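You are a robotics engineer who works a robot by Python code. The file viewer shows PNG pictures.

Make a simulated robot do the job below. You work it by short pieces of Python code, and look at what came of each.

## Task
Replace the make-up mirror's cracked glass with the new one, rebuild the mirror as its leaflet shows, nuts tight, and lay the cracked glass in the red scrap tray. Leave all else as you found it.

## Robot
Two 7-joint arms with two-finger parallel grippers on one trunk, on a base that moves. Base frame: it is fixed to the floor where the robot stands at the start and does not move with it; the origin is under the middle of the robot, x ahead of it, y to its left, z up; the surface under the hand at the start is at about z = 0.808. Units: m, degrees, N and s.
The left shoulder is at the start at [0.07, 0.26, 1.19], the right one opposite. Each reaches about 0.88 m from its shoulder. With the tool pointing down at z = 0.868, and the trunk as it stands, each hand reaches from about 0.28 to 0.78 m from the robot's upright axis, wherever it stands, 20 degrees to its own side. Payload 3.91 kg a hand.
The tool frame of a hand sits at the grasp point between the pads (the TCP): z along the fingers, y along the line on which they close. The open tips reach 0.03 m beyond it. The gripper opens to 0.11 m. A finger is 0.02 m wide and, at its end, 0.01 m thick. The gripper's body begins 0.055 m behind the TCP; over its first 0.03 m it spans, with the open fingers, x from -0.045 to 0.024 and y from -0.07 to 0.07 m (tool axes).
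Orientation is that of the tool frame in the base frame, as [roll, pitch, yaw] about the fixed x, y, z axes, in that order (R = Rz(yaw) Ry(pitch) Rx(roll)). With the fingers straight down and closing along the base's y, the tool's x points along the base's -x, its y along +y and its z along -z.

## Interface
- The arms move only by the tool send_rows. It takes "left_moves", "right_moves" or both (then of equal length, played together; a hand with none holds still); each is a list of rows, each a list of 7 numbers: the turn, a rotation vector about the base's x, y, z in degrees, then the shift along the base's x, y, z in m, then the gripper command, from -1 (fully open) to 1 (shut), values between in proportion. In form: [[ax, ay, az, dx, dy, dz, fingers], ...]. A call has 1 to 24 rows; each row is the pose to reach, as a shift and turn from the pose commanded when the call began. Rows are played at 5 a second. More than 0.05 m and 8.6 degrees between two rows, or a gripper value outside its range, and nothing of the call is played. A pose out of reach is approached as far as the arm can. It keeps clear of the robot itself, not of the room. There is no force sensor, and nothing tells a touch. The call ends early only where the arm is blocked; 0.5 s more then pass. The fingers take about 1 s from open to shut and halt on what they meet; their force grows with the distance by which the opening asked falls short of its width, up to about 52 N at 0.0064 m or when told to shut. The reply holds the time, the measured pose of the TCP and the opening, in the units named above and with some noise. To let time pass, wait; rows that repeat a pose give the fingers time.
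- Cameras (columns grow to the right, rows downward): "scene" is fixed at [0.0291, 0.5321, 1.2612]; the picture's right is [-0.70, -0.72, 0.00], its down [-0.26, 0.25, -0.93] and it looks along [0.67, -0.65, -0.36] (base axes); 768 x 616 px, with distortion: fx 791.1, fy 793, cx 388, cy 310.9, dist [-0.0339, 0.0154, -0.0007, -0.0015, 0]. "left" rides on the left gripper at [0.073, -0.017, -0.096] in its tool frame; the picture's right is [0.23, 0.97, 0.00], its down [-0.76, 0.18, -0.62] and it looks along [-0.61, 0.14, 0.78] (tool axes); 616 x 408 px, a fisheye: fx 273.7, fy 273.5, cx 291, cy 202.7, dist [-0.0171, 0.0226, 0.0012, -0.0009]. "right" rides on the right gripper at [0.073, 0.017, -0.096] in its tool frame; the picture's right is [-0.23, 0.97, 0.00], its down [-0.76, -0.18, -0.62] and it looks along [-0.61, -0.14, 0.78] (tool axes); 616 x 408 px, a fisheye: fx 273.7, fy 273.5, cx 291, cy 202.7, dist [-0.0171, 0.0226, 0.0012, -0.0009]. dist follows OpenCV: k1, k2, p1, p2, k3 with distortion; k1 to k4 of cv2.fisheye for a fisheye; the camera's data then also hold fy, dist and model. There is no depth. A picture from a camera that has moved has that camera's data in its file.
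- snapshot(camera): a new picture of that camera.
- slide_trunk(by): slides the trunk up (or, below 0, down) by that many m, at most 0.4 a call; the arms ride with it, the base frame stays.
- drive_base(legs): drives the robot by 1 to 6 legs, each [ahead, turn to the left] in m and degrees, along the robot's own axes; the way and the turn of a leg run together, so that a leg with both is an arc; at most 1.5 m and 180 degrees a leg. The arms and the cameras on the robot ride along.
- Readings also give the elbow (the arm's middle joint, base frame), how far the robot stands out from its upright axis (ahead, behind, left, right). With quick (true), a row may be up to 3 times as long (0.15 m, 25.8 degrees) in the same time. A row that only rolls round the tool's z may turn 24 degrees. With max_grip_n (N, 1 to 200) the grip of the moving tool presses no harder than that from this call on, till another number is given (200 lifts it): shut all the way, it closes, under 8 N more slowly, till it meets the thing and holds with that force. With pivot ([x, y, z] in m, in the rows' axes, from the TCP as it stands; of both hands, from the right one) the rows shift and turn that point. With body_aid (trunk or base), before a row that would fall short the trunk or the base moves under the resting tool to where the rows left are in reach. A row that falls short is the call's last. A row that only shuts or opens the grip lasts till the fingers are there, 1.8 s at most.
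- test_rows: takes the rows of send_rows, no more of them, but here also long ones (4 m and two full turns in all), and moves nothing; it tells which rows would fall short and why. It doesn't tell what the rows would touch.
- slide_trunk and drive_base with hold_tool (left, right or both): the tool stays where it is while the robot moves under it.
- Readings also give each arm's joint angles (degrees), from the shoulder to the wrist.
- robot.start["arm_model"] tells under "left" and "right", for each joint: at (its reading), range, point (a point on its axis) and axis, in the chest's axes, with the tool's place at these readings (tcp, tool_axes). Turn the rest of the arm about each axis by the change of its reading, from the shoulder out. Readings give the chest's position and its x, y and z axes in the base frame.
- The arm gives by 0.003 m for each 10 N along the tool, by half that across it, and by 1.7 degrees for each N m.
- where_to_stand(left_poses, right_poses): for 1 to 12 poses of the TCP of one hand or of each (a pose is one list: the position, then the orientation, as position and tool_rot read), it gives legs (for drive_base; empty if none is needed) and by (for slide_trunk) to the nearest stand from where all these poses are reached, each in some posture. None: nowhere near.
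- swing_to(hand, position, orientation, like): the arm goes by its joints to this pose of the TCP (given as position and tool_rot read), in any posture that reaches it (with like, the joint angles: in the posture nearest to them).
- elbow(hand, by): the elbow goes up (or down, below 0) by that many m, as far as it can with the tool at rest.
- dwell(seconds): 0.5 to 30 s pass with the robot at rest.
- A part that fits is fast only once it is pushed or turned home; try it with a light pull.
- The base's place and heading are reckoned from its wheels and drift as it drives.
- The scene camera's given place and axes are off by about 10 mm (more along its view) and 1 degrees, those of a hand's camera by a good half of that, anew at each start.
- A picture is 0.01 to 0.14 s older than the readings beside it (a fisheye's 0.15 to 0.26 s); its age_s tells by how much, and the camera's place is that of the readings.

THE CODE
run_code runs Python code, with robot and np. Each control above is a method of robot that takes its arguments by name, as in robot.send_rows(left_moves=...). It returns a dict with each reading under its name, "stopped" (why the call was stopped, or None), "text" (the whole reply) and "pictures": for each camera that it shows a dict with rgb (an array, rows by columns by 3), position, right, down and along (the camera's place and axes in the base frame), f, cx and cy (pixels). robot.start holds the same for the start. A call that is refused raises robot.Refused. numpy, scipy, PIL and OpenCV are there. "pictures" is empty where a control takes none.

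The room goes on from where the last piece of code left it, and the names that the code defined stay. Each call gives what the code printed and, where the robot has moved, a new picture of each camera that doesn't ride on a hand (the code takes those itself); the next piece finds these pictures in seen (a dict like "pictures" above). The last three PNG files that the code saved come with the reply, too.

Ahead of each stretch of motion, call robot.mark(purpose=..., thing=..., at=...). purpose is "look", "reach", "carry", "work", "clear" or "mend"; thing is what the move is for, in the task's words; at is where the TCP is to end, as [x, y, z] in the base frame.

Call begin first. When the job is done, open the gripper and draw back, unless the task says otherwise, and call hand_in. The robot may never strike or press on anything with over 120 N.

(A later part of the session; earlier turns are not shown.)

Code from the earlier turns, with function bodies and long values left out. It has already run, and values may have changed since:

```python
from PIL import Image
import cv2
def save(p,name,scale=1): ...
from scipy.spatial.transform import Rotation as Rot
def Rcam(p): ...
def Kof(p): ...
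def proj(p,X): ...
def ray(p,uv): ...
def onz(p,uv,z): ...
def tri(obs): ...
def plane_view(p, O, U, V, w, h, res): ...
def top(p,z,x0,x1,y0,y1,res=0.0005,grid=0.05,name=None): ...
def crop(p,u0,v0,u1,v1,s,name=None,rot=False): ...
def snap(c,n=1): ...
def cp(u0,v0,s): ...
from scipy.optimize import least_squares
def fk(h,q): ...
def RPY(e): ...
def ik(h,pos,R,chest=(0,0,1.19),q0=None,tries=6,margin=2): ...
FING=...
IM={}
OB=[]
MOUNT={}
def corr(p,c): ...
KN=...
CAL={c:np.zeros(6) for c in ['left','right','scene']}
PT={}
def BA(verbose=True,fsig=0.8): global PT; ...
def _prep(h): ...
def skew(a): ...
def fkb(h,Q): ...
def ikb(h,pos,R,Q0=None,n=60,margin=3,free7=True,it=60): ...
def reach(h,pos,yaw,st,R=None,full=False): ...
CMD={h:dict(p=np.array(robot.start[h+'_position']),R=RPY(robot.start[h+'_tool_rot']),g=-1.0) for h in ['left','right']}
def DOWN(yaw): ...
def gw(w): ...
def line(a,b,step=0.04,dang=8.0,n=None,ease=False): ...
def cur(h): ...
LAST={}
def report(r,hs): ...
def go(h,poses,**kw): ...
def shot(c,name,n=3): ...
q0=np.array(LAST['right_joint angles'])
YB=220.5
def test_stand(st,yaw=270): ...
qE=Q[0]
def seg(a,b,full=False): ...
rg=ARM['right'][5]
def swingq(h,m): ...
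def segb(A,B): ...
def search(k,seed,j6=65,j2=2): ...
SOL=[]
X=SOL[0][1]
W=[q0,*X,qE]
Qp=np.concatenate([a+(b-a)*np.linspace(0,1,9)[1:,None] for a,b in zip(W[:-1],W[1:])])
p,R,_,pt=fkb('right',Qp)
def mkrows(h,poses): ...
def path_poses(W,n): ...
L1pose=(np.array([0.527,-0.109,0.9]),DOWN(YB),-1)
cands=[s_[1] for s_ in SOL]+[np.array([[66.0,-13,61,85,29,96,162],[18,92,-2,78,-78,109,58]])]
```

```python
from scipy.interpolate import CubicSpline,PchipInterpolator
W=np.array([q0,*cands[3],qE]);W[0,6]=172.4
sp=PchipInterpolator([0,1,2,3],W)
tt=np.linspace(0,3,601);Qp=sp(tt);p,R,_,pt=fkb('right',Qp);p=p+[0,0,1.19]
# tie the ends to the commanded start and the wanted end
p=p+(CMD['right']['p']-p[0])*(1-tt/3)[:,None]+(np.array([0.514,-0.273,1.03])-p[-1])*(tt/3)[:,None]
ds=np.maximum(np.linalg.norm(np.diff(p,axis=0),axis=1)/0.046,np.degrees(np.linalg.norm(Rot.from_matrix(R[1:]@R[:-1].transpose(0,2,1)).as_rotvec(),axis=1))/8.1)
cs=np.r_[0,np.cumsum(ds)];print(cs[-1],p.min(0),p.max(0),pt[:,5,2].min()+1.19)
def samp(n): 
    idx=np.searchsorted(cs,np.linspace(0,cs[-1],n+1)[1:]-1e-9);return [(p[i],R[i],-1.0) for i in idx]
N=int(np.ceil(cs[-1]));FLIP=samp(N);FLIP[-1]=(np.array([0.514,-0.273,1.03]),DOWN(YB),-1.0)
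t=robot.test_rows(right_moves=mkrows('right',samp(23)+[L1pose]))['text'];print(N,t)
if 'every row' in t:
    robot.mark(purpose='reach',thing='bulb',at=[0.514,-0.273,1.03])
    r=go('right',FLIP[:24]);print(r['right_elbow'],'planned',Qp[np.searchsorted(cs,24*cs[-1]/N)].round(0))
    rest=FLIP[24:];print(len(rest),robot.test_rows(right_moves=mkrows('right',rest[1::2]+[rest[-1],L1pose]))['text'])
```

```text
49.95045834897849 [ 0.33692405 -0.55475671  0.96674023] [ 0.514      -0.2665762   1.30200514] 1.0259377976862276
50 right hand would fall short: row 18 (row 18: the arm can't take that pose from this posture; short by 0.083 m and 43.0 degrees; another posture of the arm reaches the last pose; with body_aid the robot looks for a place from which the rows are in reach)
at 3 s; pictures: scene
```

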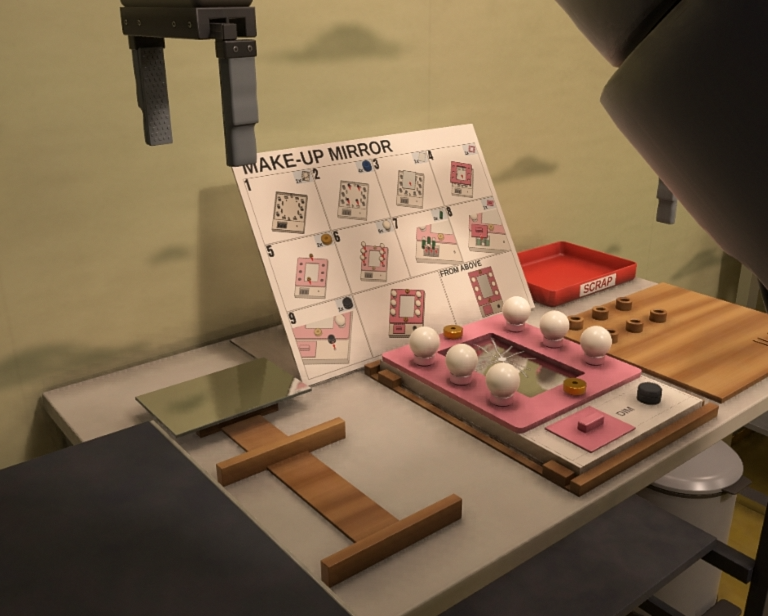

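```python
def build(Xc,smooth=True):
    W=np.array([q0,*Xc,qE]);W[0,6]=172.4;k=len(W)-1
    tt=np.linspace(0,k,601)
    Qp=CubicSpline(np.arange(k+1),W,bc_type='natural')(tt) if smooth else np.stack([np.interp(tt,np.arange(k+1),W[:,j]) for j in range(7)],1)
    p,R,_,pt=fkb('right',Qp);p=p+[0,0,1.19]
    p=p+(CMD['right']['p']-p[0])*(1-tt/k)[:,None]+(np.array([0.514,-0.273,1.03])-p[-1])*(tt/k)[:,None]
    ds=np.maximum(np.linalg.norm(np.diff(p,axis=0),axis=1)/0.046,np.degrees(np.linalg.norm(Rot.from_matrix(R[1:]@R[:-1].transpose(0,2,1)).as_rotvec(),axis=1))/8.1)
    cs=np.r_[0,np.cumsum(ds)]
    def samp(n):
        idx=np.searchsorted(cs,np.linspace(0,cs[-1],n+1)[1:]-1e-9);o=[(p[i],R[i],-1.0) for i in idx];o[-1]=(np.array([0.514,-0.273,1.03]),DOWN(YB),-1.0);return o
    return samp,cs[-1],p,pt,Qp
rng=np.random.default_rng(3);GOOD=[]
for i in range(40):
    Xc=np.array([[66.0,-5,55,85,25,90,150],[30,62,-25,85,-65,95,60]])+rng.normal(size=(2,7))*np.array([[5,5,12,8,15,10,12],[8,12,15,10,10,10,20]])
    Xc=np.clip(Xc,rg[:,0]+8,rg[:,1]-8)
    samp,n,p,pt,Qp=build(Xc,smooth=i%2==0)
    if p[:,2].min()<0.97 or p[:,0].min()<0.27: continue
    res=[]
    for m in (23,17):
        res.append('every row' in robot.test_rows(right_moves=mkrows('right',samp(m)+[L1pose]))['text'])
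        if not res[-1]: break
    print(i,round(n),res,p.min(0).round(2),p.max(0).round(2))
    if all(res): GOOD.append((n,i,Xc))
```

```text
0 48 [True, True] [ 0.34 -0.57  1.02] [ 0.51 -0.17  1.27]
1 49 [True, True] [ 0.33 -0.6   1.01] [ 0.51 -0.18  1.33]
2 51 [True, True] [ 0.32 -0.58  1.  ] [ 0.51 -0.12  1.27]
3 48 [True, True] [ 0.33 -0.58  1.  ] [ 0.51 -0.16  1.33]
5 52 [True, True] [ 0.32 -0.62  0.97] [ 0.51 -0.16  1.34]
6 52 [True, True] [ 0.41 -0.55  0.97] [ 0.51 -0.25  1.26]
7 48 [True, True] [ 0.3  -0.61  1.01] [ 0.51 -0.13  1.32]
9 50 [True, True] [ 0.28 -0.63  1.  ] [ 0.51 -0.2   1.36]
11 46 [True, True] [ 0.33 -0.64  1.01] [ 0.51 -0.13  1.34]
12 51 [True, True] [ 0.3  -0.54  0.99] [ 0.51 -0.2   1.21]
13 46 [True, True] [ 0.3  -0.61  1.02] [ 0.51 -0.15  1.35]
14 52 [True, True] [ 0.29 -0.55  0.97] [ 0.51 -0.18  1.23]
17 50 [True, True] [ 0.34 -0.59  1.01] [ 0.51 -0.14  1.27]
19 46 [True, True] [ 0.28 -0.61  1.01] [ 0.51 -0.16  1.39]
20 48 [True, True] [ 0.33 -0.58  1.  ] [ 0.51 -0.22  1.32]
21 49 [True, True] [ 0.33 -0.64  0.99] [ 0.51 -0.13  1.33]
22 47 [True, True] [ 0.34 -0.64  0.99] [ 0.51 -0.23  1.28]
23 46 [True, True] [ 0.37 -0.61  1.02] [ 0.51 -0.19  1.36]
24 53 [True, True] [ 0.36 -0.53  0.99] [ 0.51 -0.21  1.24]
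25 50 [True, True] [ 0.32 -0.57  1.01] [ 0.51 -0.14  1.36]
26 48 [True, True] [ 0.4  -0.6   0.97] [ 0.51 -0.18  1.17]
27 48 [True, True] [ 0.33 -0.62  1.02] [ 0.51 -0.2   1.36]
31 49 [True, True] [ 0.31 -0.61  0.97] [ 0.51 -0.13  1.31]
32 46 [True, True] [ 0.34 -0.56  1.01] [ 0.51 -0.24  1.3 ]
36 47 [True, True] [ 0.35 -0.61  1.01] [ 0.51 -0.21  1.27]
37 47 [True, True] [ 0.32 -0.61  1.01] [ 0.51 -0.2   1.35]
38 49 [True, True] [ 0.38 -0.55  0.99] [ 0.51 -0.23  1.21]
39 47 [True, True] [ 0.3  -0.62  0.99] [ 0.51 -0.19  1.33]
at 3 s; pictures: scene
```

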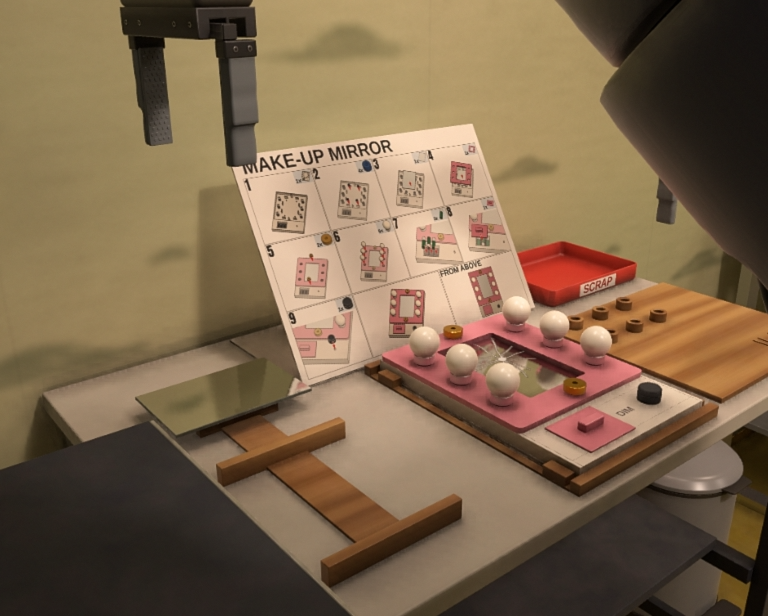

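```python
Xc=[g[2] for g in GOOD if g[1]==32][0];samp,n,p,pt,Qp=build(Xc,True);FLIP=samp(48)
print(Xc.round(0),'wrist min z',pt[:,5,2].min()+1.19)
robot.mark(purpose='reach',thing='bulb',at=[0.514,-0.273,1.03])
r=go('right',FLIP[:24]);print(r['right_elbow'])
rest=FLIP[24:];t=robot.test_rows(right_moves=mkrows('right',rest[1::2]+[L1pose]))['text'];print(t)
if 'every row' in t:
    r=go('right',rest);print(r['text'])
    qr1=shot('right','right1');save(qr1,'a.png',2)
```

```text
[[ 68.  -5.  55.  93.  14.  85. 144.]
 [ 39.  74.  -6.  85. -67. 104.  52.]] wrist min z 1.1319880825119963
right t=9.0 pos [ 0.3433 -0.5107  1.2927] err mm [-0.8 -0.6  0.6] rot err [-0.12  0.06  0.17] w 0.11 q [41.9, 36.6, 26.9, 87.9, 0.1, 102.7, 125.7] 
[0.2917, -0.4983, 0.9898]
every row is in reach
right t=15.3 pos [ 0.5155 -0.2717  1.03  ] err mm [1.5 1.3 0. ] rot err [ 0.23  0.19 -0.1 ] w 0.11 q [121.5, 34.0, -120.0, 106.9, -71.7, 21.5, 119.0] 
time_s: 15.3
left_position: [0.5784, 0.2101, 1.1694]
left_tool_rot: [180.0, -0.1, 90.1]
left_gripper_width: 0.11
left_joint angles: [135.9, 12.9, -133.7, 80.4, -68.4, 48.6, 59.3]
left_elbow: [0.3443, 0.32, 1.4441]
right_position: [0.5155, -0.2717, 1.03]
right_tool_rot: [179.7, 0.0, -139.6]
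right_gripper_width: 0.11
right_joint angles: [121.5, 34.0, -120.0, 106.9, -71.7, 21.5, 119.0]
right_elbow: [0.3588, -0.4501, 1.3526]
right joints allow a turn about the tool's z of: [50.0, -290.0]
trunk travel left (down, up): [-0.7, 0.24]
robot x, y, heading: [-0.0012, -0.0018, -0.0]
stands out: [0.649, 0.284, 0.403, 0.527]
chest position: [0.0009, -0.0003, 1.1896]
chest axes: [[1.0, 0.0, -0.0004], [0.0, 1.0, 0.0002], [0.0004, -0.0002, 1.0]]
at 15 s; pictures: scene, a.png
```

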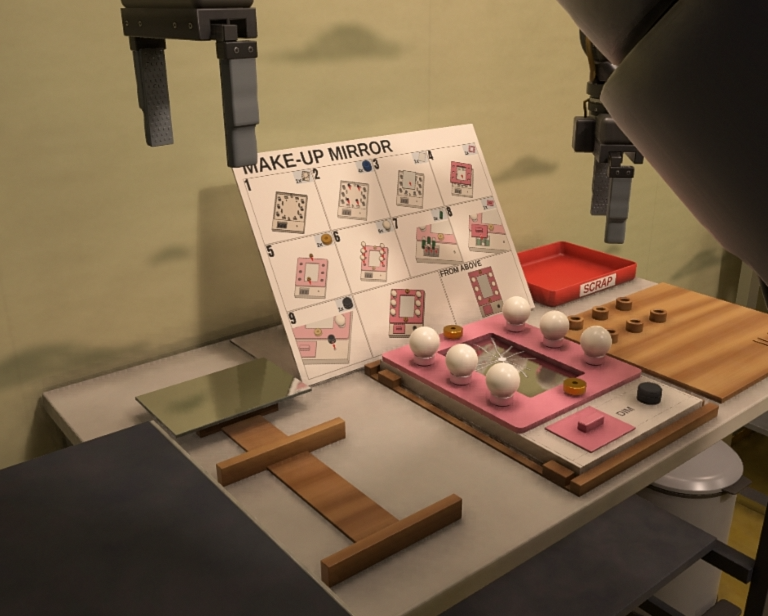

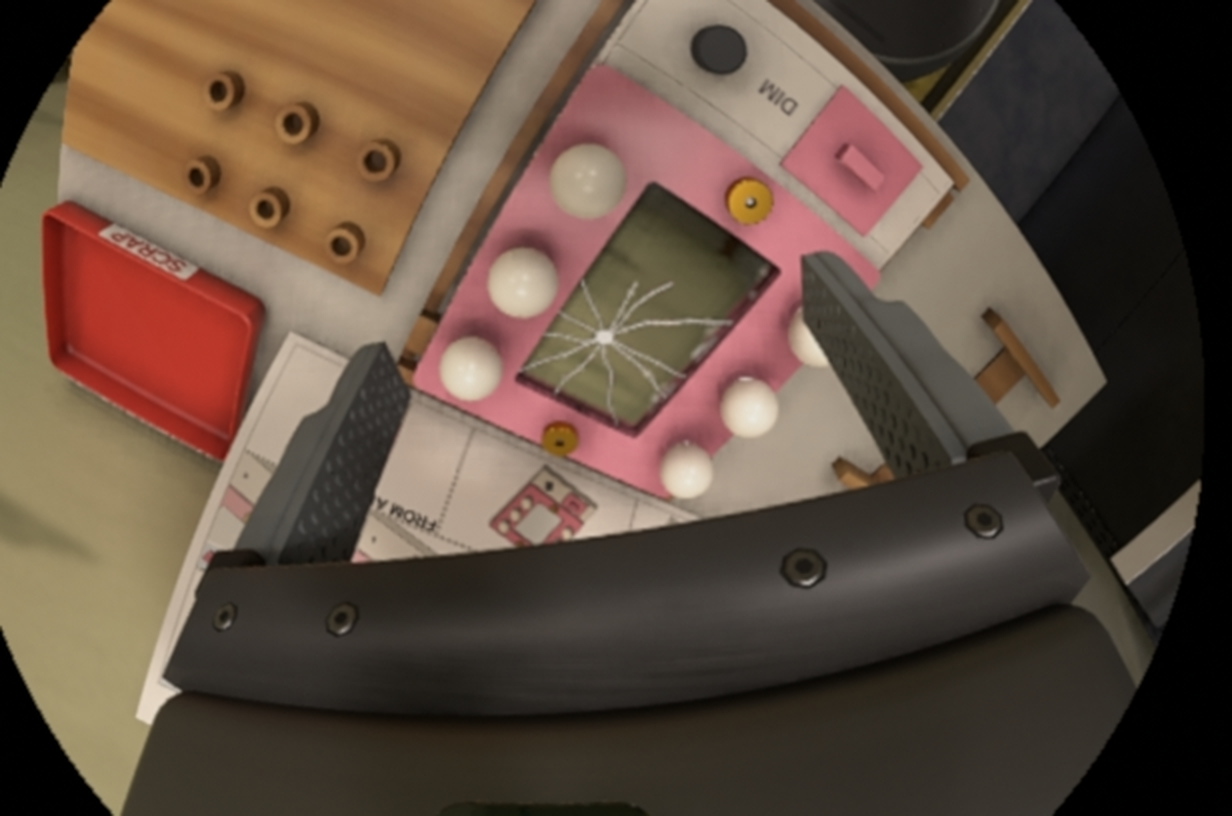

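```python
from scipy.ndimage import map_coordinates,gaussian_filter1d
def sample(q,X):
    uv=proj(q,X.reshape(-1,3)).astype(np.float32)
    im=q['rgb'].astype(np.float32)
    return np.stack([map_coordinates(im[...,c],[uv[:,1],uv[:,0]],order=3,mode='nearest') for c in range(3)],-1).reshape(*X.shape[:-1],3)
def circfit(q,X,r,dr,facing=False,chan=None,sign=0,angs=None,fixr=False,it=3):
    X=np.array(X,float)
    for k in range(it):
        if facing:
            n=q['position']-X;D=np.linalg.norm(n);n/=D;e1=np.cross(n,[0,0,1.]);e1/=np.linalg.norm(e1);e2=np.cross(n,e1)
        else: e1,e2=np.array([1.,0,0]),np.array([0,1.,0])
        a=np.radians(np.arange(0,360,5) if angs is None else angs);rr=r+np.linspace(-dr,dr,61)
        dirs=np.cos(a)[:,None]*e1+np.sin(a)[:,None]*e2
        c=sample(q,X+dirs[:,None,:]*rr[None,:,None])
        if chan is None: g=np.linalg.norm(gaussian_filter1d(c,1.5,axis=1,order=1,mode='nearest'),axis=2)
        else:
            g=gaussian_filter1d(c@np.array(chan,float),1.5,axis=1,order=1,mode='nearest');g=g*sign if sign else np.abs(g)
        j=g.argmax(1);w=g.max(1);ok=(j>2)&(j<58)&(w>0.25*np.median(w))
        x=np.cos(a)*rr[j];y=np.sin(a)*rr[j]
        px=np.linalg.norm(q['position']-X)/q['f']
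        f=lambda v:(np.hypot(x-v[0],y-v[1])-(r if fixr else v[2]))[ok]/(0.25*px)
        s_=least_squares(f,[0,0,r],loss='cauchy',x_scale=1e-3)
        X=X+s_.x[0]*e1+s_.x[1]*e2;r=r if fixr else s_.x[2]
        inl=(np.abs(s_.fun)<2).sum()/len(a);dr=max(dr*0.6,2.0*px)
    rs=r*D/np.hypot(D,r) if facing else r
    return dict(X=X,r=r,rs=rs,inl=inl,uv=proj(q,X)[0],e=(e1,e2))
def tile(q,f,half,n=150):
    e1,e2=f['e'];im=plane_view(q,f['X']-half*e1-half*e2,e1,e2,2*half+1e-9,2*half+1e-9,2*half/n)[:n,:n].copy()
    for a in np.arange(0,360,20): cv2.circle(im,(int(round(n/2+f['r']/half*n/2*np.cos(np.radians(a)))),int(round(n/2+f['r']/half*n/2*np.sin(np.radians(a))))),1,(0,255,255),-1)
    return im
def sheet(tiles,name,w=10):
    while len(tiles)%w: tiles.append(np.zeros_like(tiles[0]))
    Image.fromarray(np.vstack([np.hstack(tiles[i:i+w]) for i in range(0,len(tiles),w)])).save(name)
BULB=['R1','R2','R3','L1','L2','L3'];HOLD=['H11','H12','H13','H21','H22','H23']
def setob(i,k,uv,sg):
    OB[:]=[o for o in OB if not(o[0]==i and o[1]==k)];OB.append((i,k,tuple(uv),sg))
def detect(i,keys,tiles,thr=0.5):
    q=IM[i]['q']
    for k in keys:
        X=PT[k];uv=proj(q,X)[0]
        if not(5<uv[0]<q['rgb'].shape[1]-5 and 5<uv[1]<q['rgb'].shape[0]-5): continue
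        if k in BULB: f=circfit(q,X,0.02,0.005,facing=True);h=0.03
        elif k in HOLD: f=circfit(q,X,0.0062,0.0035,chan=[1,1,1],sign=1);h=0.016
        else: f=circfit(q,X,0.012,0.004,chan=[1,0.5,-2]);h=0.02
        t=tile(q,f,h);cv2.putText(t,f"{i} {k}",(2,10),0,0.35,(255,255,255),1);cv2.putText(t,"%.2f r%.1f"%(f['inl'],f['rs']*1000),(2,145),0,0.4,(0,255,0) if f['inl']>thr else (255,0,0),1);tiles.append(t)
        yield k,f
tiles=[];DET={}
for i in ['right0','right1','left0','left1','scene1']:
    for k,f in detect(i,BULB+HOLD+['nutN','nutF'],tiles): DET[i,k]=f
sheet(tiles,'a.png')
```

```text
at 15 s; pictures: a.png
```

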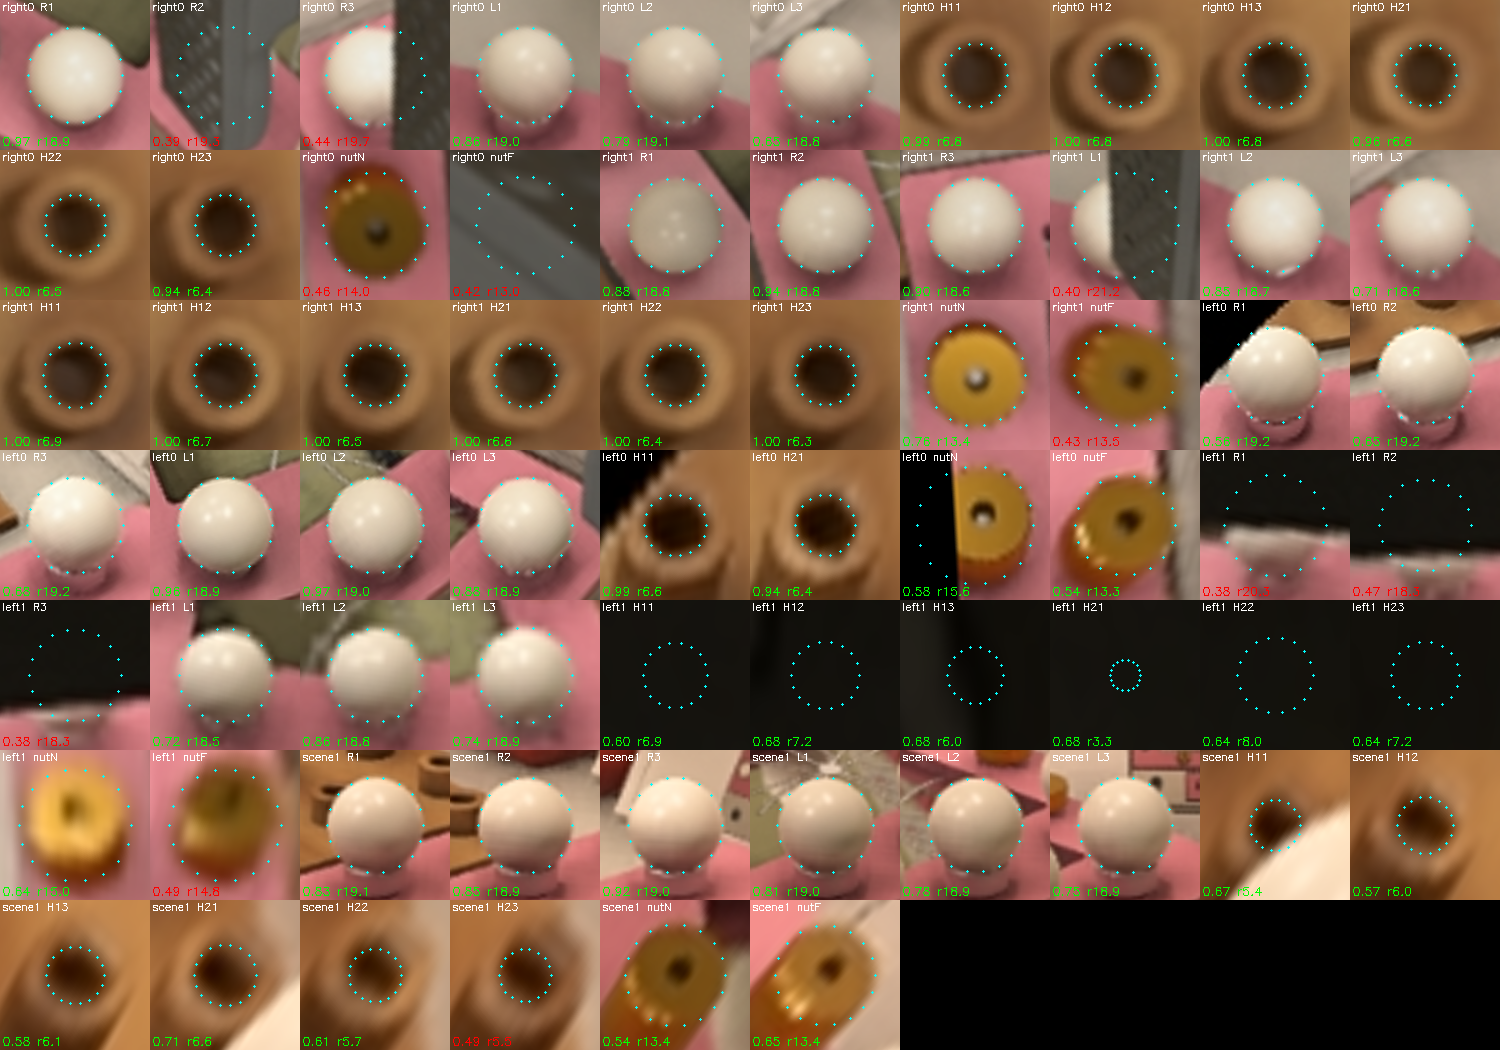

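```python
use={'right0':['R1','L1','L2','L3']+HOLD,'right1':['R1','R2','R3','L2','L3']+HOLD,'left0':BULB+['H11','H21'],'left1':['L1','L2','L3'],'scene1':BULB}
for i,ks in use.items():
    for k in ks: setob('scene0' if i=='scene1' else i,k,DET[i,k]['uv'],0.25 if DET[i,k]['inl']>0.8 else 0.4)
OB[:]=[o for o in OB if not(o[0]=='right0' and o[1]=='R3')]
h2=lambda U,V:((U+.5)/2-.5,(V+.5)/2-.5)
for k,uv in dict(nutN=(750,202),nutF=(560,442),crack=(604,337),wRN=(653,181),wLN=(780,271),wRF=(515,378),wLF=(635,437),lfR=(291,332),brd=(381,295)).items(): setob('right1',k,h2(*uv),0.7)
for k,uv in dict(gNL=(750,203),gFL=(850,243),gNR=(675,357),crack=(537,496),nutN=(431,473),nutF=(600,513)).items(): setob('left1',k,h2(*uv),0.7)
BA(verbose=BULB+HOLD+['nutN','nutF','gNL','gFL','gNR','gFR'])
robot.mark(purpose='reach',thing='bulb',at=[*PT['R1'][:2],0.872])
tgt=np.r_[PT['R1'][:2],0.915]
r=go('right',line(cur('right'),(tgt,DOWN(YB),gw(0.056)),n=4))
q=shot('right','right2');save(q,'a.png',2)
```

```text
rms 0.6063301894028766
left [-5.2 -6.2 -0.3] [0.34 0.56 0.07] sd [0.4 0.4 0.5] [0.1 0.1 0.1]
right [-0.9  0.1  5.9] [-0.26  0.59 -0.07] sd [0.5 0.5 0.6] [0.15 0.13 0.1 ]
scene [ 3.9 -0.  18.3] [0.85 1.2  0.05] sd [1.9 2.5 2. ] [0.16 0.13 0.14]
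nutN [ 0.4849 -0.1885  0.8356] [0.6 0.6 0.8] 5 maxerr 1.4
nutF [ 0.6892 -0.2047  0.8354] [1.  0.9 1.1] 4 maxerr 0.3
gFL [0.8291 0.1832 0.8212] [1.8 1.1 1.8] 3 maxerr 0.8
gFR [0.812  0.0129 0.8218] [2.5 1.4 2.1] 2 maxerr 0.3
gNR [0.7074 0.0211 0.8202] [1.1 0.8 1.3] 4 maxerr 0.3
gNL [0.7212 0.1899 0.8211] [1.3 0.9 1.5] 3 maxerr 0.8
H11 [ 0.5615 -0.386   0.8158] [0.7 0.6 1.1] 4 maxerr 1.6
H12 [ 0.5572 -0.4444  0.8149] [0.9 0.7 1.5] 3 maxerr 0.1
H13 [ 0.5524 -0.503   0.8149] [1.  1.  1.6] 3 maxerr 0.3
H21 [ 0.6218 -0.391   0.8159] [0.9 0.7 1.1] 4 maxerr 0.5
H22 [ 0.6175 -0.4494  0.8152] [1.1 0.8 1.5] 3 maxerr 0.3
H23 [ 0.6132 -0.5083  0.8145] [1.2 1.1 1.7] 3 maxerr 0.1
R1 [ 0.5143 -0.2729  0.8517] [0.5 0.5 0.8] 4 maxerr 0.4
L1 [ 0.5277 -0.1097  0.8519] [0.5 0.5 0.7] 4 maxerr 0.4
L2 [ 0.5938 -0.115   0.8516] [0.5 0.5 0.7] 5 maxerr 0.2
L3 [ 0.66   -0.1204  0.8516] [0.6 0.6 0.8] 5 maxerr 0.4
R2 [ 0.5805 -0.2785  0.8514] [0.6 0.5 0.8] 3 maxerr 0.2
R3 [ 0.6468 -0.284   0.8512] [0.7 0.6 0.9] 3 maxerr 0.3
right [[0.5, -1.7], [0.9, 0.9], [-0.8, -1.4], [-0.3, 2.0]]
left [[0.5, -0.8], [0.0, 0.8], [0.1, -0.7], [-0.5, 0.2]]
right t=17.0 pos [ 0.5141 -0.2735  0.9153] err mm [-0.2 -0.6  0.3] rot err [-0.28  0.02 -0.1 ] w 0.0563 q [109.0, 33.3, -124.4, 105.9, -63.4, 8.8, 119.4]
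at 17 s; pictures: scene, a.png
```

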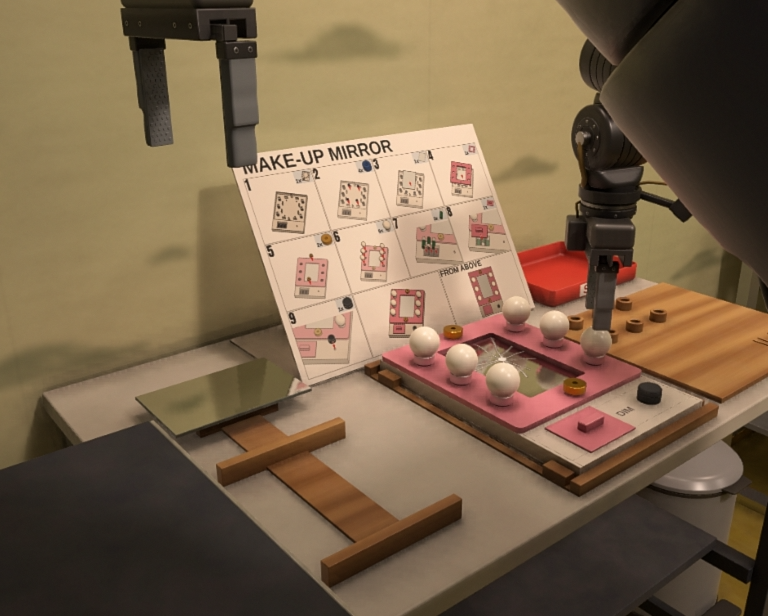

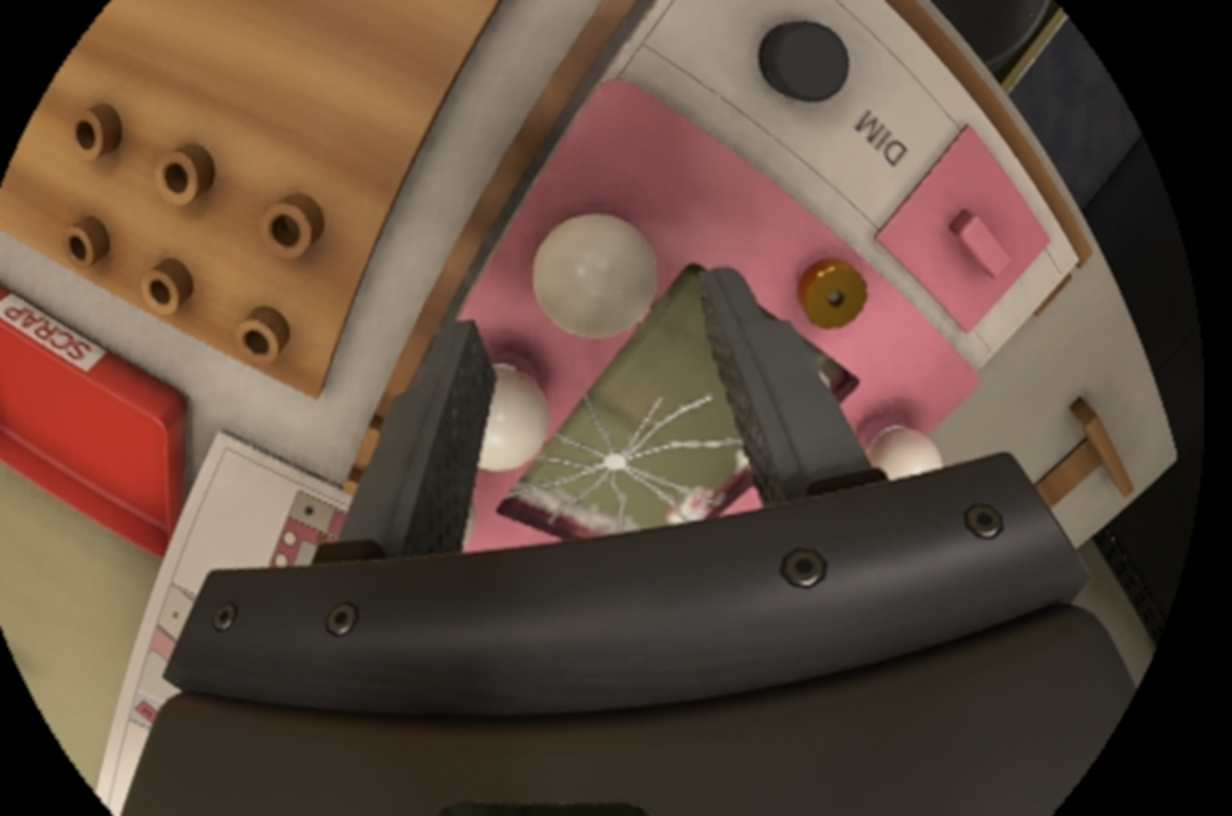

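```python
for h in FING: FING[h]=[([np.sign(a[0])*0.0108,a[1],a[2]],b) for a,b in FING[h]]
tiles=[]
for k,f in detect('right2',['R1']+HOLD,tiles): setob('right2',k,f['uv'],0.25)
for k,uv in dict(nutN=(836,297),crack=(615,461),wRF=(495,509),lfR=(218,432),brd=(320,397)).items(): setob('right2',k,h2(*uv),0.7)
sheet(tiles,'a.png',7)
BA(verbose=BULB+HOLD+['nutN','nutF','crack','wRN','wLN','wRF','wLF','brd'])
im=crop(q,200,110,400,230,7).copy()
qm=corr(MOUNT['right'],CAL['right'])
for sx in (1,-1):
    for sy in (1,-1):
        uv=proj(qm,[0.0108*sx,0.0563/2*sy,0.03])[0];cv2.circle(im,(int((uv[0]-200+.5)*7),int((uv[1]-110+.5)*7)),3,(0,255,255),1)
Image.fromarray(im).save('b.png')
p=IM['right2']['p'];T=np.array(LAST['right_position']);R=RPY(LAST['right_tool_rot']);print(R.T@(p['position']-T),(Rcam(p)@R).round(4))
p=IM['right1']['p'];rd=IM['right1']['rd'];T=np.array(rd['right_position']);R=RPY(rd['right_tool_rot']);print(R.T@(p['position']-T),(Rcam(p)@R).round(4))
```

```text
rms 0.8299356490487275
left [-4.6 -6.2 -0.9] [0.39 0.72 0.19] sd [0.4 0.5 0.6] [0.11 0.1  0.1 ]
right [-1.3 -0.2  6.1] [-0.1   0.44 -0.03] sd [0.4 0.6 0.6] [0.14 0.12 0.1 ]
scene [ 3.4  3.1 18.2] [0.6  1.14 0.17] sd [1.9 2.4 2. ] [0.16 0.13 0.13]
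nutN [ 0.4845 -0.189   0.8371] [0.5 0.6 0.8] 6 maxerr 1.4
nutF [ 0.6887 -0.2051  0.8373] [0.9 0.9 1.1] 4 maxerr 0.3
crack [ 0.6091 -0.2117  0.8176] [0.7 0.6 0.9] 6 maxerr 1.1
wRN [ 0.5035 -0.2392  0.8258] [0.6 0.6 0.8] 4 maxerr 0.5
wLN [ 0.5113 -0.1421  0.8255] [0.6 0.6 0.8] 4 maxerr 1.1
wRF [ 0.6616 -0.2526  0.8251] [0.9 0.7 1. ] 4 maxerr 0.8
wLF [ 0.6694 -0.1548  0.8256] [0.9 0.8 1.1] 3 maxerr 0.4
H11 [ 0.561  -0.3858  0.8187] [0.7 0.5 1. ] 5 maxerr 1.8
H12 [ 0.5563 -0.4435  0.8189] [0.9 0.6 1.2] 4 maxerr 0.5
H13 [ 0.5516 -0.5013  0.8189] [0.9 0.8 1.3] 4 maxerr 0.2
H21 [ 0.6209 -0.3906  0.819 ] [0.9 0.6 1.1] 5 maxerr 0.5
H22 [ 0.6162 -0.4484  0.8191] [1.  0.7 1.3] 4 maxerr 0.4
H23 [ 0.6118 -0.5064  0.8186] [1.1 0.9 1.4] 4 maxerr 0.1
brd [ 0.6531 -0.3579  0.8038] [1.4 0.8 1.8] 4 maxerr 0.5
R1 [ 0.5141 -0.2735  0.8535] [0.5 0.4 0.7] 5 maxerr 0.4
L1 [ 0.5275 -0.1102  0.853 ] [0.5 0.5 0.7] 4 maxerr 0.5
L2 [ 0.5935 -0.1155  0.8529] [0.5 0.5 0.7] 5 maxerr 0.2
L3 [ 0.6595 -0.1208  0.8532] [0.6 0.6 0.8] 5 maxerr 0.4
R2 [ 0.5801 -0.279   0.8533] [0.6 0.5 0.8] 3 maxerr 0.2
R3 [ 0.6463 -0.2844  0.8533] [0.7 0.5 0.9] 3 maxerr 0.2
right [[-0.4, -3.2], [1.1, 1.8], [-0.7, -2.9], [-0.3, 3.2]]
left [[0.7, -2.4], [0.2, 1.7], [0.1, -1.9], [-1.6, 1.0]]
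[ 0.07303203  0.0153086  -0.09659968] [[-0.2265  0.974   0.0011]
 [-0.7617 -0.1765 -0.6235]
 [-0.6069 -0.1421  0.7819]]
[ 0.07349014  0.01720815 -0.09381118] [[-0.2258  0.9741  0.0023]
 [-0.7623 -0.1753 -0.6231]
 [-0.6067 -0.1425  0.7822]]
at 17 s; pictures: a.png, b.png
```

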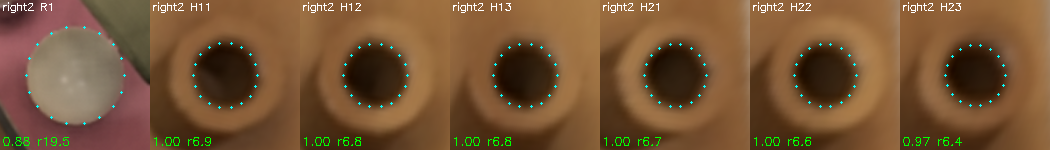

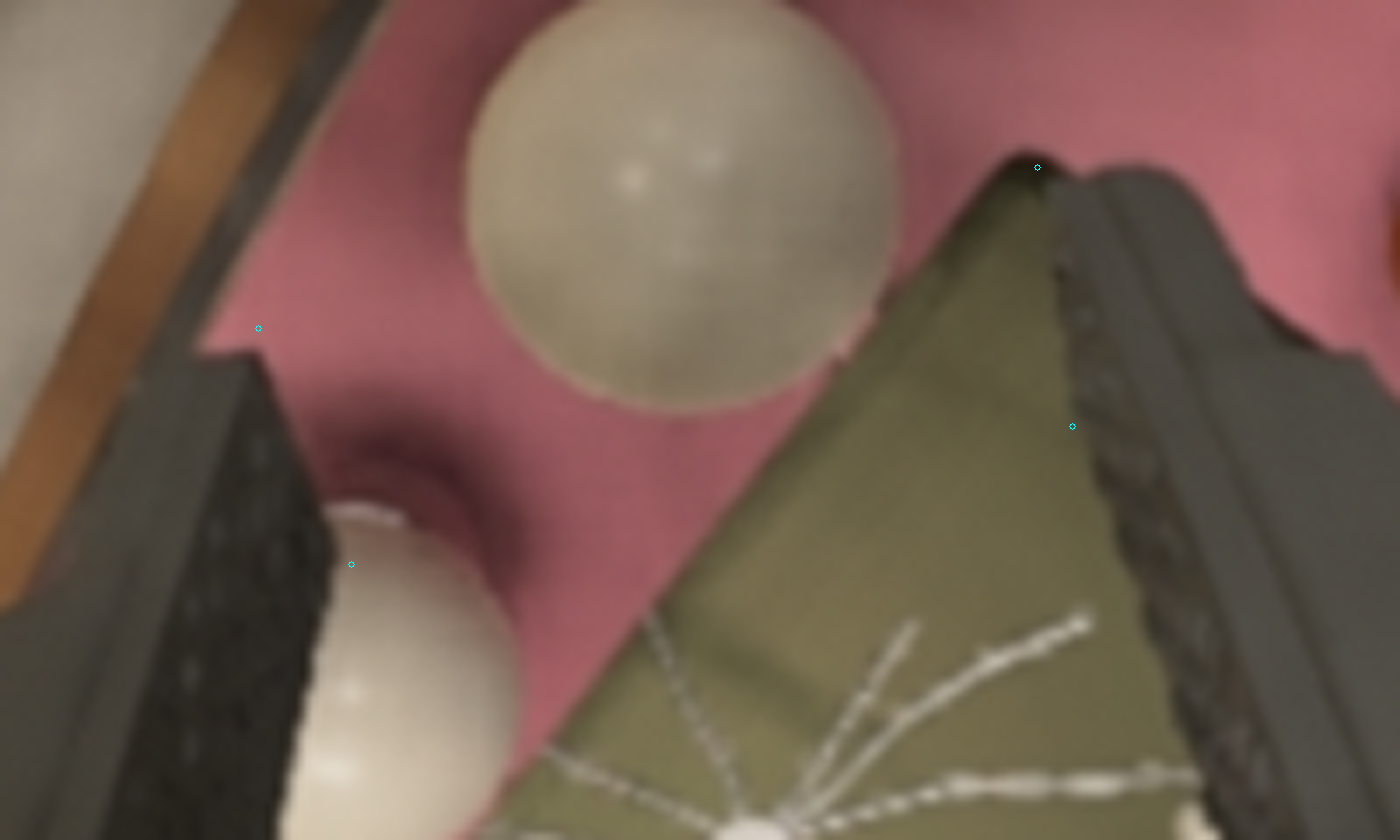

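```python
for h in FING: FING[h]=[([np.sign(a[0])*0.009,a[1],a[2]],b) for a,b in FING[h]]
c7=cp(200,110,7)
FING['right']+=[([0.009,-0.0563/2,0.03],c7(256,351)),([-0.009,-0.0563/2,0.03],c7(336,545)),([0.009,0.0563/2,0.03],c7(1043,180))]
print(IM['right2']['p']['position'],IM['right2']['p']['along'])
for i in range(3):
    p=snap('right');print(p['position'],p['along'],p['right'],p['age_s'])
p=snap('right',3)
print(np.abs(p['rgb'].astype(float)-IM['right2']['p']['rgb']).mean())
g=lambda im: cv2.cvtColor(im,cv2.COLOR_RGB2GRAY).astype(np.float32)
print(cv2.phaseCorrelate(g(p['rgb'])[40:200,30:200],g(IM['right2']['p']['rgb'])[40:200,30:200]))
for i in ['left0','left1']:
    p=IM[i]['p'];rd=IM[i].get('rd',robot.start);T=np.array(rd['left_position']);R=RPY(rd['left_tool_rot']);print(R.T@(p['position']-T))
p=snap('left');T=np.array(LAST['left_position']);R=RPY(LAST['left_tool_rot']);print(R.T@(p['position']-T))
for i in ['right1','right2']:
    rd=IM[i]['rd'];p,R,_,_=fkb('right',np.array([rd['right_joint angles']]));A=np.array(rd['chest axes']).T
    print(A@p[0]+rd['chest position']-np.array(rd['right_position']),rd['chest position'])
```

```text
[ 0.4486 -0.3087  1.0121] [ 0.554   0.2813 -0.7835]
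[ 0.4486 -0.3087  1.0121] [ 0.554   0.2813 -0.7835] [-0.4588  0.8885 -0.0053] 0.18
[ 0.4486 -0.3087  1.0121] [ 0.554   0.2813 -0.7835] [-0.4588  0.8885 -0.0053] 0.18
[ 0.4486 -0.3087  1.0121] [ 0.554   0.2813 -0.7835] [-0.4588  0.8885 -0.0053] 0.18
2.825725744843392
((0.0027617244992228507, 0.0009235853269728977), 0.976983290248447)
[ 0.0715 -0.0162 -0.0953]
[ 0.07469665 -0.01680312 -0.09559925]
[ 0.07259438 -0.01597361 -0.09527344]
[-0.00129247 -0.00054623 -0.00060517] [0.0009, -0.0003, 1.1896]
[ 0.00112029 -0.00039201 -0.00012297] [0.0008, -0.0002, 1.1896]
at 17 s; pictures: none, as the robot has not moved
```

```python
def setcam(p,pos,M):
    q=dict(p);q['position']=np.array(pos,float);q['right'],q['down'],q['along']=M;return q
for h,sg in [('left',-1),('right',1)]:
    al=np.array([-0.6074,-sg*0.1420,0.7816]);al/=np.linalg.norm(al);ri=np.cross(al,[0,0,1.]);ri/=np.linalg.norm(ri)
    if ri[1]<0: ri=-ri
    MOUNT[h]=setcam(MOUNT[h],[0.0728,sg*0.0168,-0.0956],np.array([ri,np.cross(al,ri),al]))
def nominal(p,h,rd):
    T=np.array(rd[h+'_position']);R=RPY(rd[h+'_tool_rot']);M=Rcam(MOUNT[h])
    U,_,Vt=np.linalg.svd(Rcam(p).T@M+R);R=U@Vt
    T=0.75*T+0.25*(p['position']-R@MOUNT[h]['position'])
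    return setcam(p,T+R@MOUNT[h]['position'],M@R.T)
for i in IM:
    if IM[i]['cam']!='scene':
        IM[i]['raw']=IM[i]['p'];IM[i]['p']=nominal(IM[i]['p'],IM[i]['cam'],IM[i].get('rd',robot.start))
def shot(c,name,n=3):
    raw=snap(c,n);p=raw if c=='scene' else nominal(raw,c,LAST)
    IM[name]=dict(cam=c,raw=raw,p=p,q=corr(p,CAL[c]),rd=dict(LAST),cmd=cur(c) if c!='scene' else None);return IM[name]['q']
def toolpose(q,h):
    m=corr(MOUNT[h],CAL[h]);R=Rcam(q).T@Rcam(m);return q['position']-R@m['position'],R
OB[:]=[o for o in OB if not(o[1]=='H11' and o[0]=='scene0')]
PSIG=np.r_[[0.0006]*3,[0.0015]*3]
def BA(verbose=True,fsig=0.7):
    cams=['left','right','scene']
    cnt={}
    for i,k,uv,sg in OB: cnt.setdefault(k,[]).append((i,uv))
    pts=[k for k in cnt if len(cnt[k])>1];pi={k:j for j,k in enumerate(pts)}
    by={i:[(pi[k],uv,sg) for i2,k,uv,sg in OB if i2==i and k in pi] for i in IM}
    act=[i for i in IM if by[i] or any(k[0]==i for k in KN)]
    ims=[i for i in act if IM[i]['cam']!='scene']
    X0=[PT[k] if k in PT else tri([(IM[i]['q'],uv) for i,uv in cnt[k]])[0] for k in pts]
    x0=np.r_[np.concatenate([CAL[c] for c in cams]),np.zeros(6*len(ims)),np.ravel(X0)]
    arr={i:([b[0] for b in by[i]],np.array([b[1] for b in by[i]]),np.array([b[2] for b in by[i]])) for i in act}
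    def un(x): return {c:x[6*j:6*j+6] for j,c in enumerate(cams)},{i:x[18+6*j:24+6*j] for j,i in enumerate(ims)},x[18+6*len(ims):].reshape(-1,3)
    def f(x):
        C,D,X=un(x);res=[]
        for i in act:
            q=corr(IM[i]['p'],C[IM[i]['cam']]+D.get(i,0));idx,uv,sg=arr[i]
            if idx: res.append(((proj(q,X[idx])-uv)/sg[:,None]).ravel())
            for i2,Xk,uv,sg in KN:
                if i2==i: res.append((proj(q,Xk)[0]-uv)/sg)
        for h in FING:
            q=corr(MOUNT[h],C[h]); res.append(((proj(q,[a for a,b in FING[h]])-np.array([b for a,b in FING[h]]))/fsig).ravel())
        for c in cams: res.append(C[c]/(np.r_[[0.004]*3,[0.008]*3]*(2.2 if c=='scene' else 1)))
        for i in ims: res.append(D[i]/PSIG)
        return np.concatenate(res)
    r=least_squares(f,x0,x_scale=0.001,loss='soft_l1',f_scale=2,max_nfev=25)
    C,D,X=un(r.x)
    for c in cams: CAL[c]=C[c]
    for i in IM: IM[i]['q']=corr(IM[i]['p'],C[IM[i]['cam']]+D.get(i,0))
    PT.update({k:X[j] for k,j in pi.items()})
    sd=np.sqrt(np.diag(np.linalg.inv(r.jac.T@r.jac)))
    print('rms',np.sqrt(np.mean(r.fun**2)).round(2))
    for j,c in enumerate(cams): print(c,(C[c][:3]*1000).round(1),np.degrees(C[c][3:]).round(2),'sd',(sd[6*j:6*j+3]*1000).round(1),np.degrees(sd[6*j+3:6*j+6]).round(2))
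    S=sd[18+6*len(ims):].reshape(-1,3)
    for k,j in pi.items():
        if verbose==True or k in verbose: print(k,X[j].round(4),(S[j]*1000).round(1),len(cnt[k]),'maxerr %.1f'%max(np.linalg.norm(proj(IM[i]['q'],X[j])[0]-uv) for i,uv in cnt[k]))
    for h in FING: print(h,(proj(corr(MOUNT[h],C[h]),[a for a,b in FING[h]])-np.array([b for a,b in FING[h]])).round(1).tolist())
    for i in ims[-6:]:
        h=IM[i]['cam'];T,R=toolpose(IM[i]['q'],h);rd=IM[i].get('rd',robot.start)
        print(i,'tool',T.round(4),'minus reading',((T-rd[h+'_position'])*1000).round(1),np.degrees(Rot.from_matrix(R@RPY(rd[h+'_tool_rot']).T).as_rotvec()).round(2))
BA(verbose=BULB+HOLD+['nutN','nutF','crack','wRN','wLN','wRF','wLF','brd'])
```

```text
rms 0.56
left [-5.  -5.   1.2] [0.24 0.54 0.06] sd [0.4 0.4 0.5] [0.13 0.12 0.11]
right [-1.3  0.9  8.4] [-0.32  0.31 -0.12] sd [0.4 0.4 0.4] [0.16 0.15 0.1 ]
scene [ 2.8 -0.4 22.1] [0.83 1.14 0.02] sd [1.9 2.5 2. ] [0.16 0.13 0.15]
nutN [ 0.4853 -0.1878  0.8368] [0.6 0.6 0.8] 6 maxerr 1.5
nutF [ 0.6887 -0.2039  0.8367] [1.  0.9 1.1] 4 maxerr 0.3
crack [ 0.6095 -0.2106  0.8169] [0.7 0.7 0.9] 6 maxerr 1.2
wRN [ 0.5042 -0.2378  0.8253] [0.6 0.7 0.9] 4 maxerr 0.5
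wLN [ 0.5119 -0.1408  0.8255] [0.7 0.7 0.8] 4 maxerr 0.9
wRF [ 0.6619 -0.2514  0.8241] [0.9 0.8 1.1] 4 maxerr 0.8
wLF [ 0.6694 -0.1536  0.8253] [1.  0.9 1.1] 3 maxerr 0.4
H12 [ 0.5571 -0.4425  0.8167] [0.8 0.8 1.3] 4 maxerr 0.4
H13 [ 0.5524 -0.5004  0.8166] [0.9 1.  1.4] 4 maxerr 0.2
H21 [ 0.6215 -0.3893  0.8172] [0.9 0.7 1.1] 5 maxerr 0.5
H22 [ 0.617  -0.4474  0.8168] [1.  0.8 1.3] 4 maxerr 0.3
H23 [ 0.6126 -0.5056  0.8163] [1.1 1.1 1.4] 4 maxerr 0.1
brd [ 0.6536 -0.3566  0.8021] [1.5 0.9 1.8] 4 maxerr 0.6
R1 [ 0.5148 -0.2721  0.8527] [0.5 0.5 0.8] 5 maxerr 0.3
L1 [ 0.5281 -0.1092  0.8531] [0.5 0.6 0.7] 4 maxerr 0.4
L2 [ 0.5939 -0.1145  0.8529] [0.6 0.6 0.7] 5 maxerr 0.1
L3 [ 0.6597 -0.1198  0.8529] [0.7 0.6 0.8] 5 maxerr 0.3
H11 [ 0.5617 -0.3845  0.817 ] [0.7 0.6 1.1] 4 maxerr 0.1
R2 [ 0.5807 -0.2776  0.8525] [0.6 0.5 0.8] 3 maxerr 0.2
R3 [ 0.6466 -0.2831  0.8523] [0.7 0.6 0.9] 3 maxerr 0.3
right [[0.2, -0.1], [-0.7, -0.2], [-0.5, -0.3], [-0.1, -0.1], [0.9, -0.2], [0.6, 0.3], [-0.5, 0.9]]
left [[0.2, 0.7], [-0.0, -0.8], [-0.4, 0.5], [0.4, -1.1]]
left0 tool [0.5581 0.0547 1.0398] minus reading [ 0.7 -0.1  0.5] [ 0.01 -0.05  0.01]
right0 tool [ 0.4815 -0.4101  1.0272] minus reading [ 0.5  0.5 -0.2] [ 0.03 -0.02  0.05]
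left1 tool [0.5799 0.2109 1.1693] minus reading [-0.2  0.5 -0.1] [-0.03  0.04  0.01]
right1 tool [ 0.5144 -0.2727  1.0305] minus reading [-1.1 -1.   0.5] [-0.15  0.    0.06]
right2 tool [ 0.5146 -0.2736  0.9155] minus reading [ 0.5 -0.1  0.2] [ 0.02 -0.02  0.04]
at 17 s; pictures: none, as the robot has not moved
```

```python
RB=DOWN(YB);ZG=0.866
g0=gw(0.056);b=np.r_[PT['R1'][:2]+[-0.0002,0.0004],ZG]
robot.mark(purpose='reach',thing='bulb',at=b.tolist())
r=go('right',line(cur('right'),(b+[0,0,0.006],RB,g0),n=2)+[(b,RB,g0),(b,RB,1.0)],max_grip_n=20)
qa=shot('right','r_g1');sa=snap('scene',3)
robot.mark(purpose='work',thing='bulb',at=(b+[0,0,0.006]).tolist())
r=go('right',[(b+[0,0,0.003],RB,1.0),(b+[0,0,0.006],RB,1.0)])
qb=shot('right','r_g2');sb=snap('scene',3)
Image.fromarray(np.hstack([crop(sa,555,280,645,380,7),crop(sb,555,280,645,380,7)])).save('a.png')
Image.fromarray(np.hstack([crop(qa,200,100,400,290,3.5),crop(qb,200,100,400,290,3.5)])).save('b.png')
def inhand(h,q,guess=(0,0,0.013),r=0.019,angs=None):
    m=corr(MOUNT[h],CAL[h]);m['rgb']=q['rgb']
    f=circfit(m,guess,r*1.01,0.004,facing=True,angs=angs)
    d=f['X']-m['position'];D=np.linalg.norm(d);Dt=r/np.sin(np.arctan2(f['r'],D))
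    return (m['position']+d/D*Dt).round(4),f['X'].round(4),round(f['inl'],2),f,m
for q in (qa,qb): print(inhand('right',q)[:3])
```

```text
right t=19.8 pos [ 0.5155 -0.2712  0.8672] err mm [0.9 0.5 1.2] rot err [-0.28  0.02 -0.1 ] w 0.0347 q [102.8, 32.5, -125.0, 103.2, -60.6, 4.3, 118.0] 
right t=20.7 pos [ 0.5145 -0.2718  0.8726] err mm [-0.1 -0.1  0.6] rot err [-0.28  0.02 -0.1 ] w 0.0347 q [103.4, 32.6, -124.7, 103.5, -61.2, 4.7, 118.2] 
(array([ 0.0008, -0.0001,  0.0138]), array([ 0.0009, -0.0001,  0.0136]), np.float64(0.78))
(array([ 0.0007, -0.0001,  0.0139]), array([ 0.0009, -0.0001,  0.0136]), np.float64(0.79))
at 21 s; pictures: scene, a.png, b.png
```

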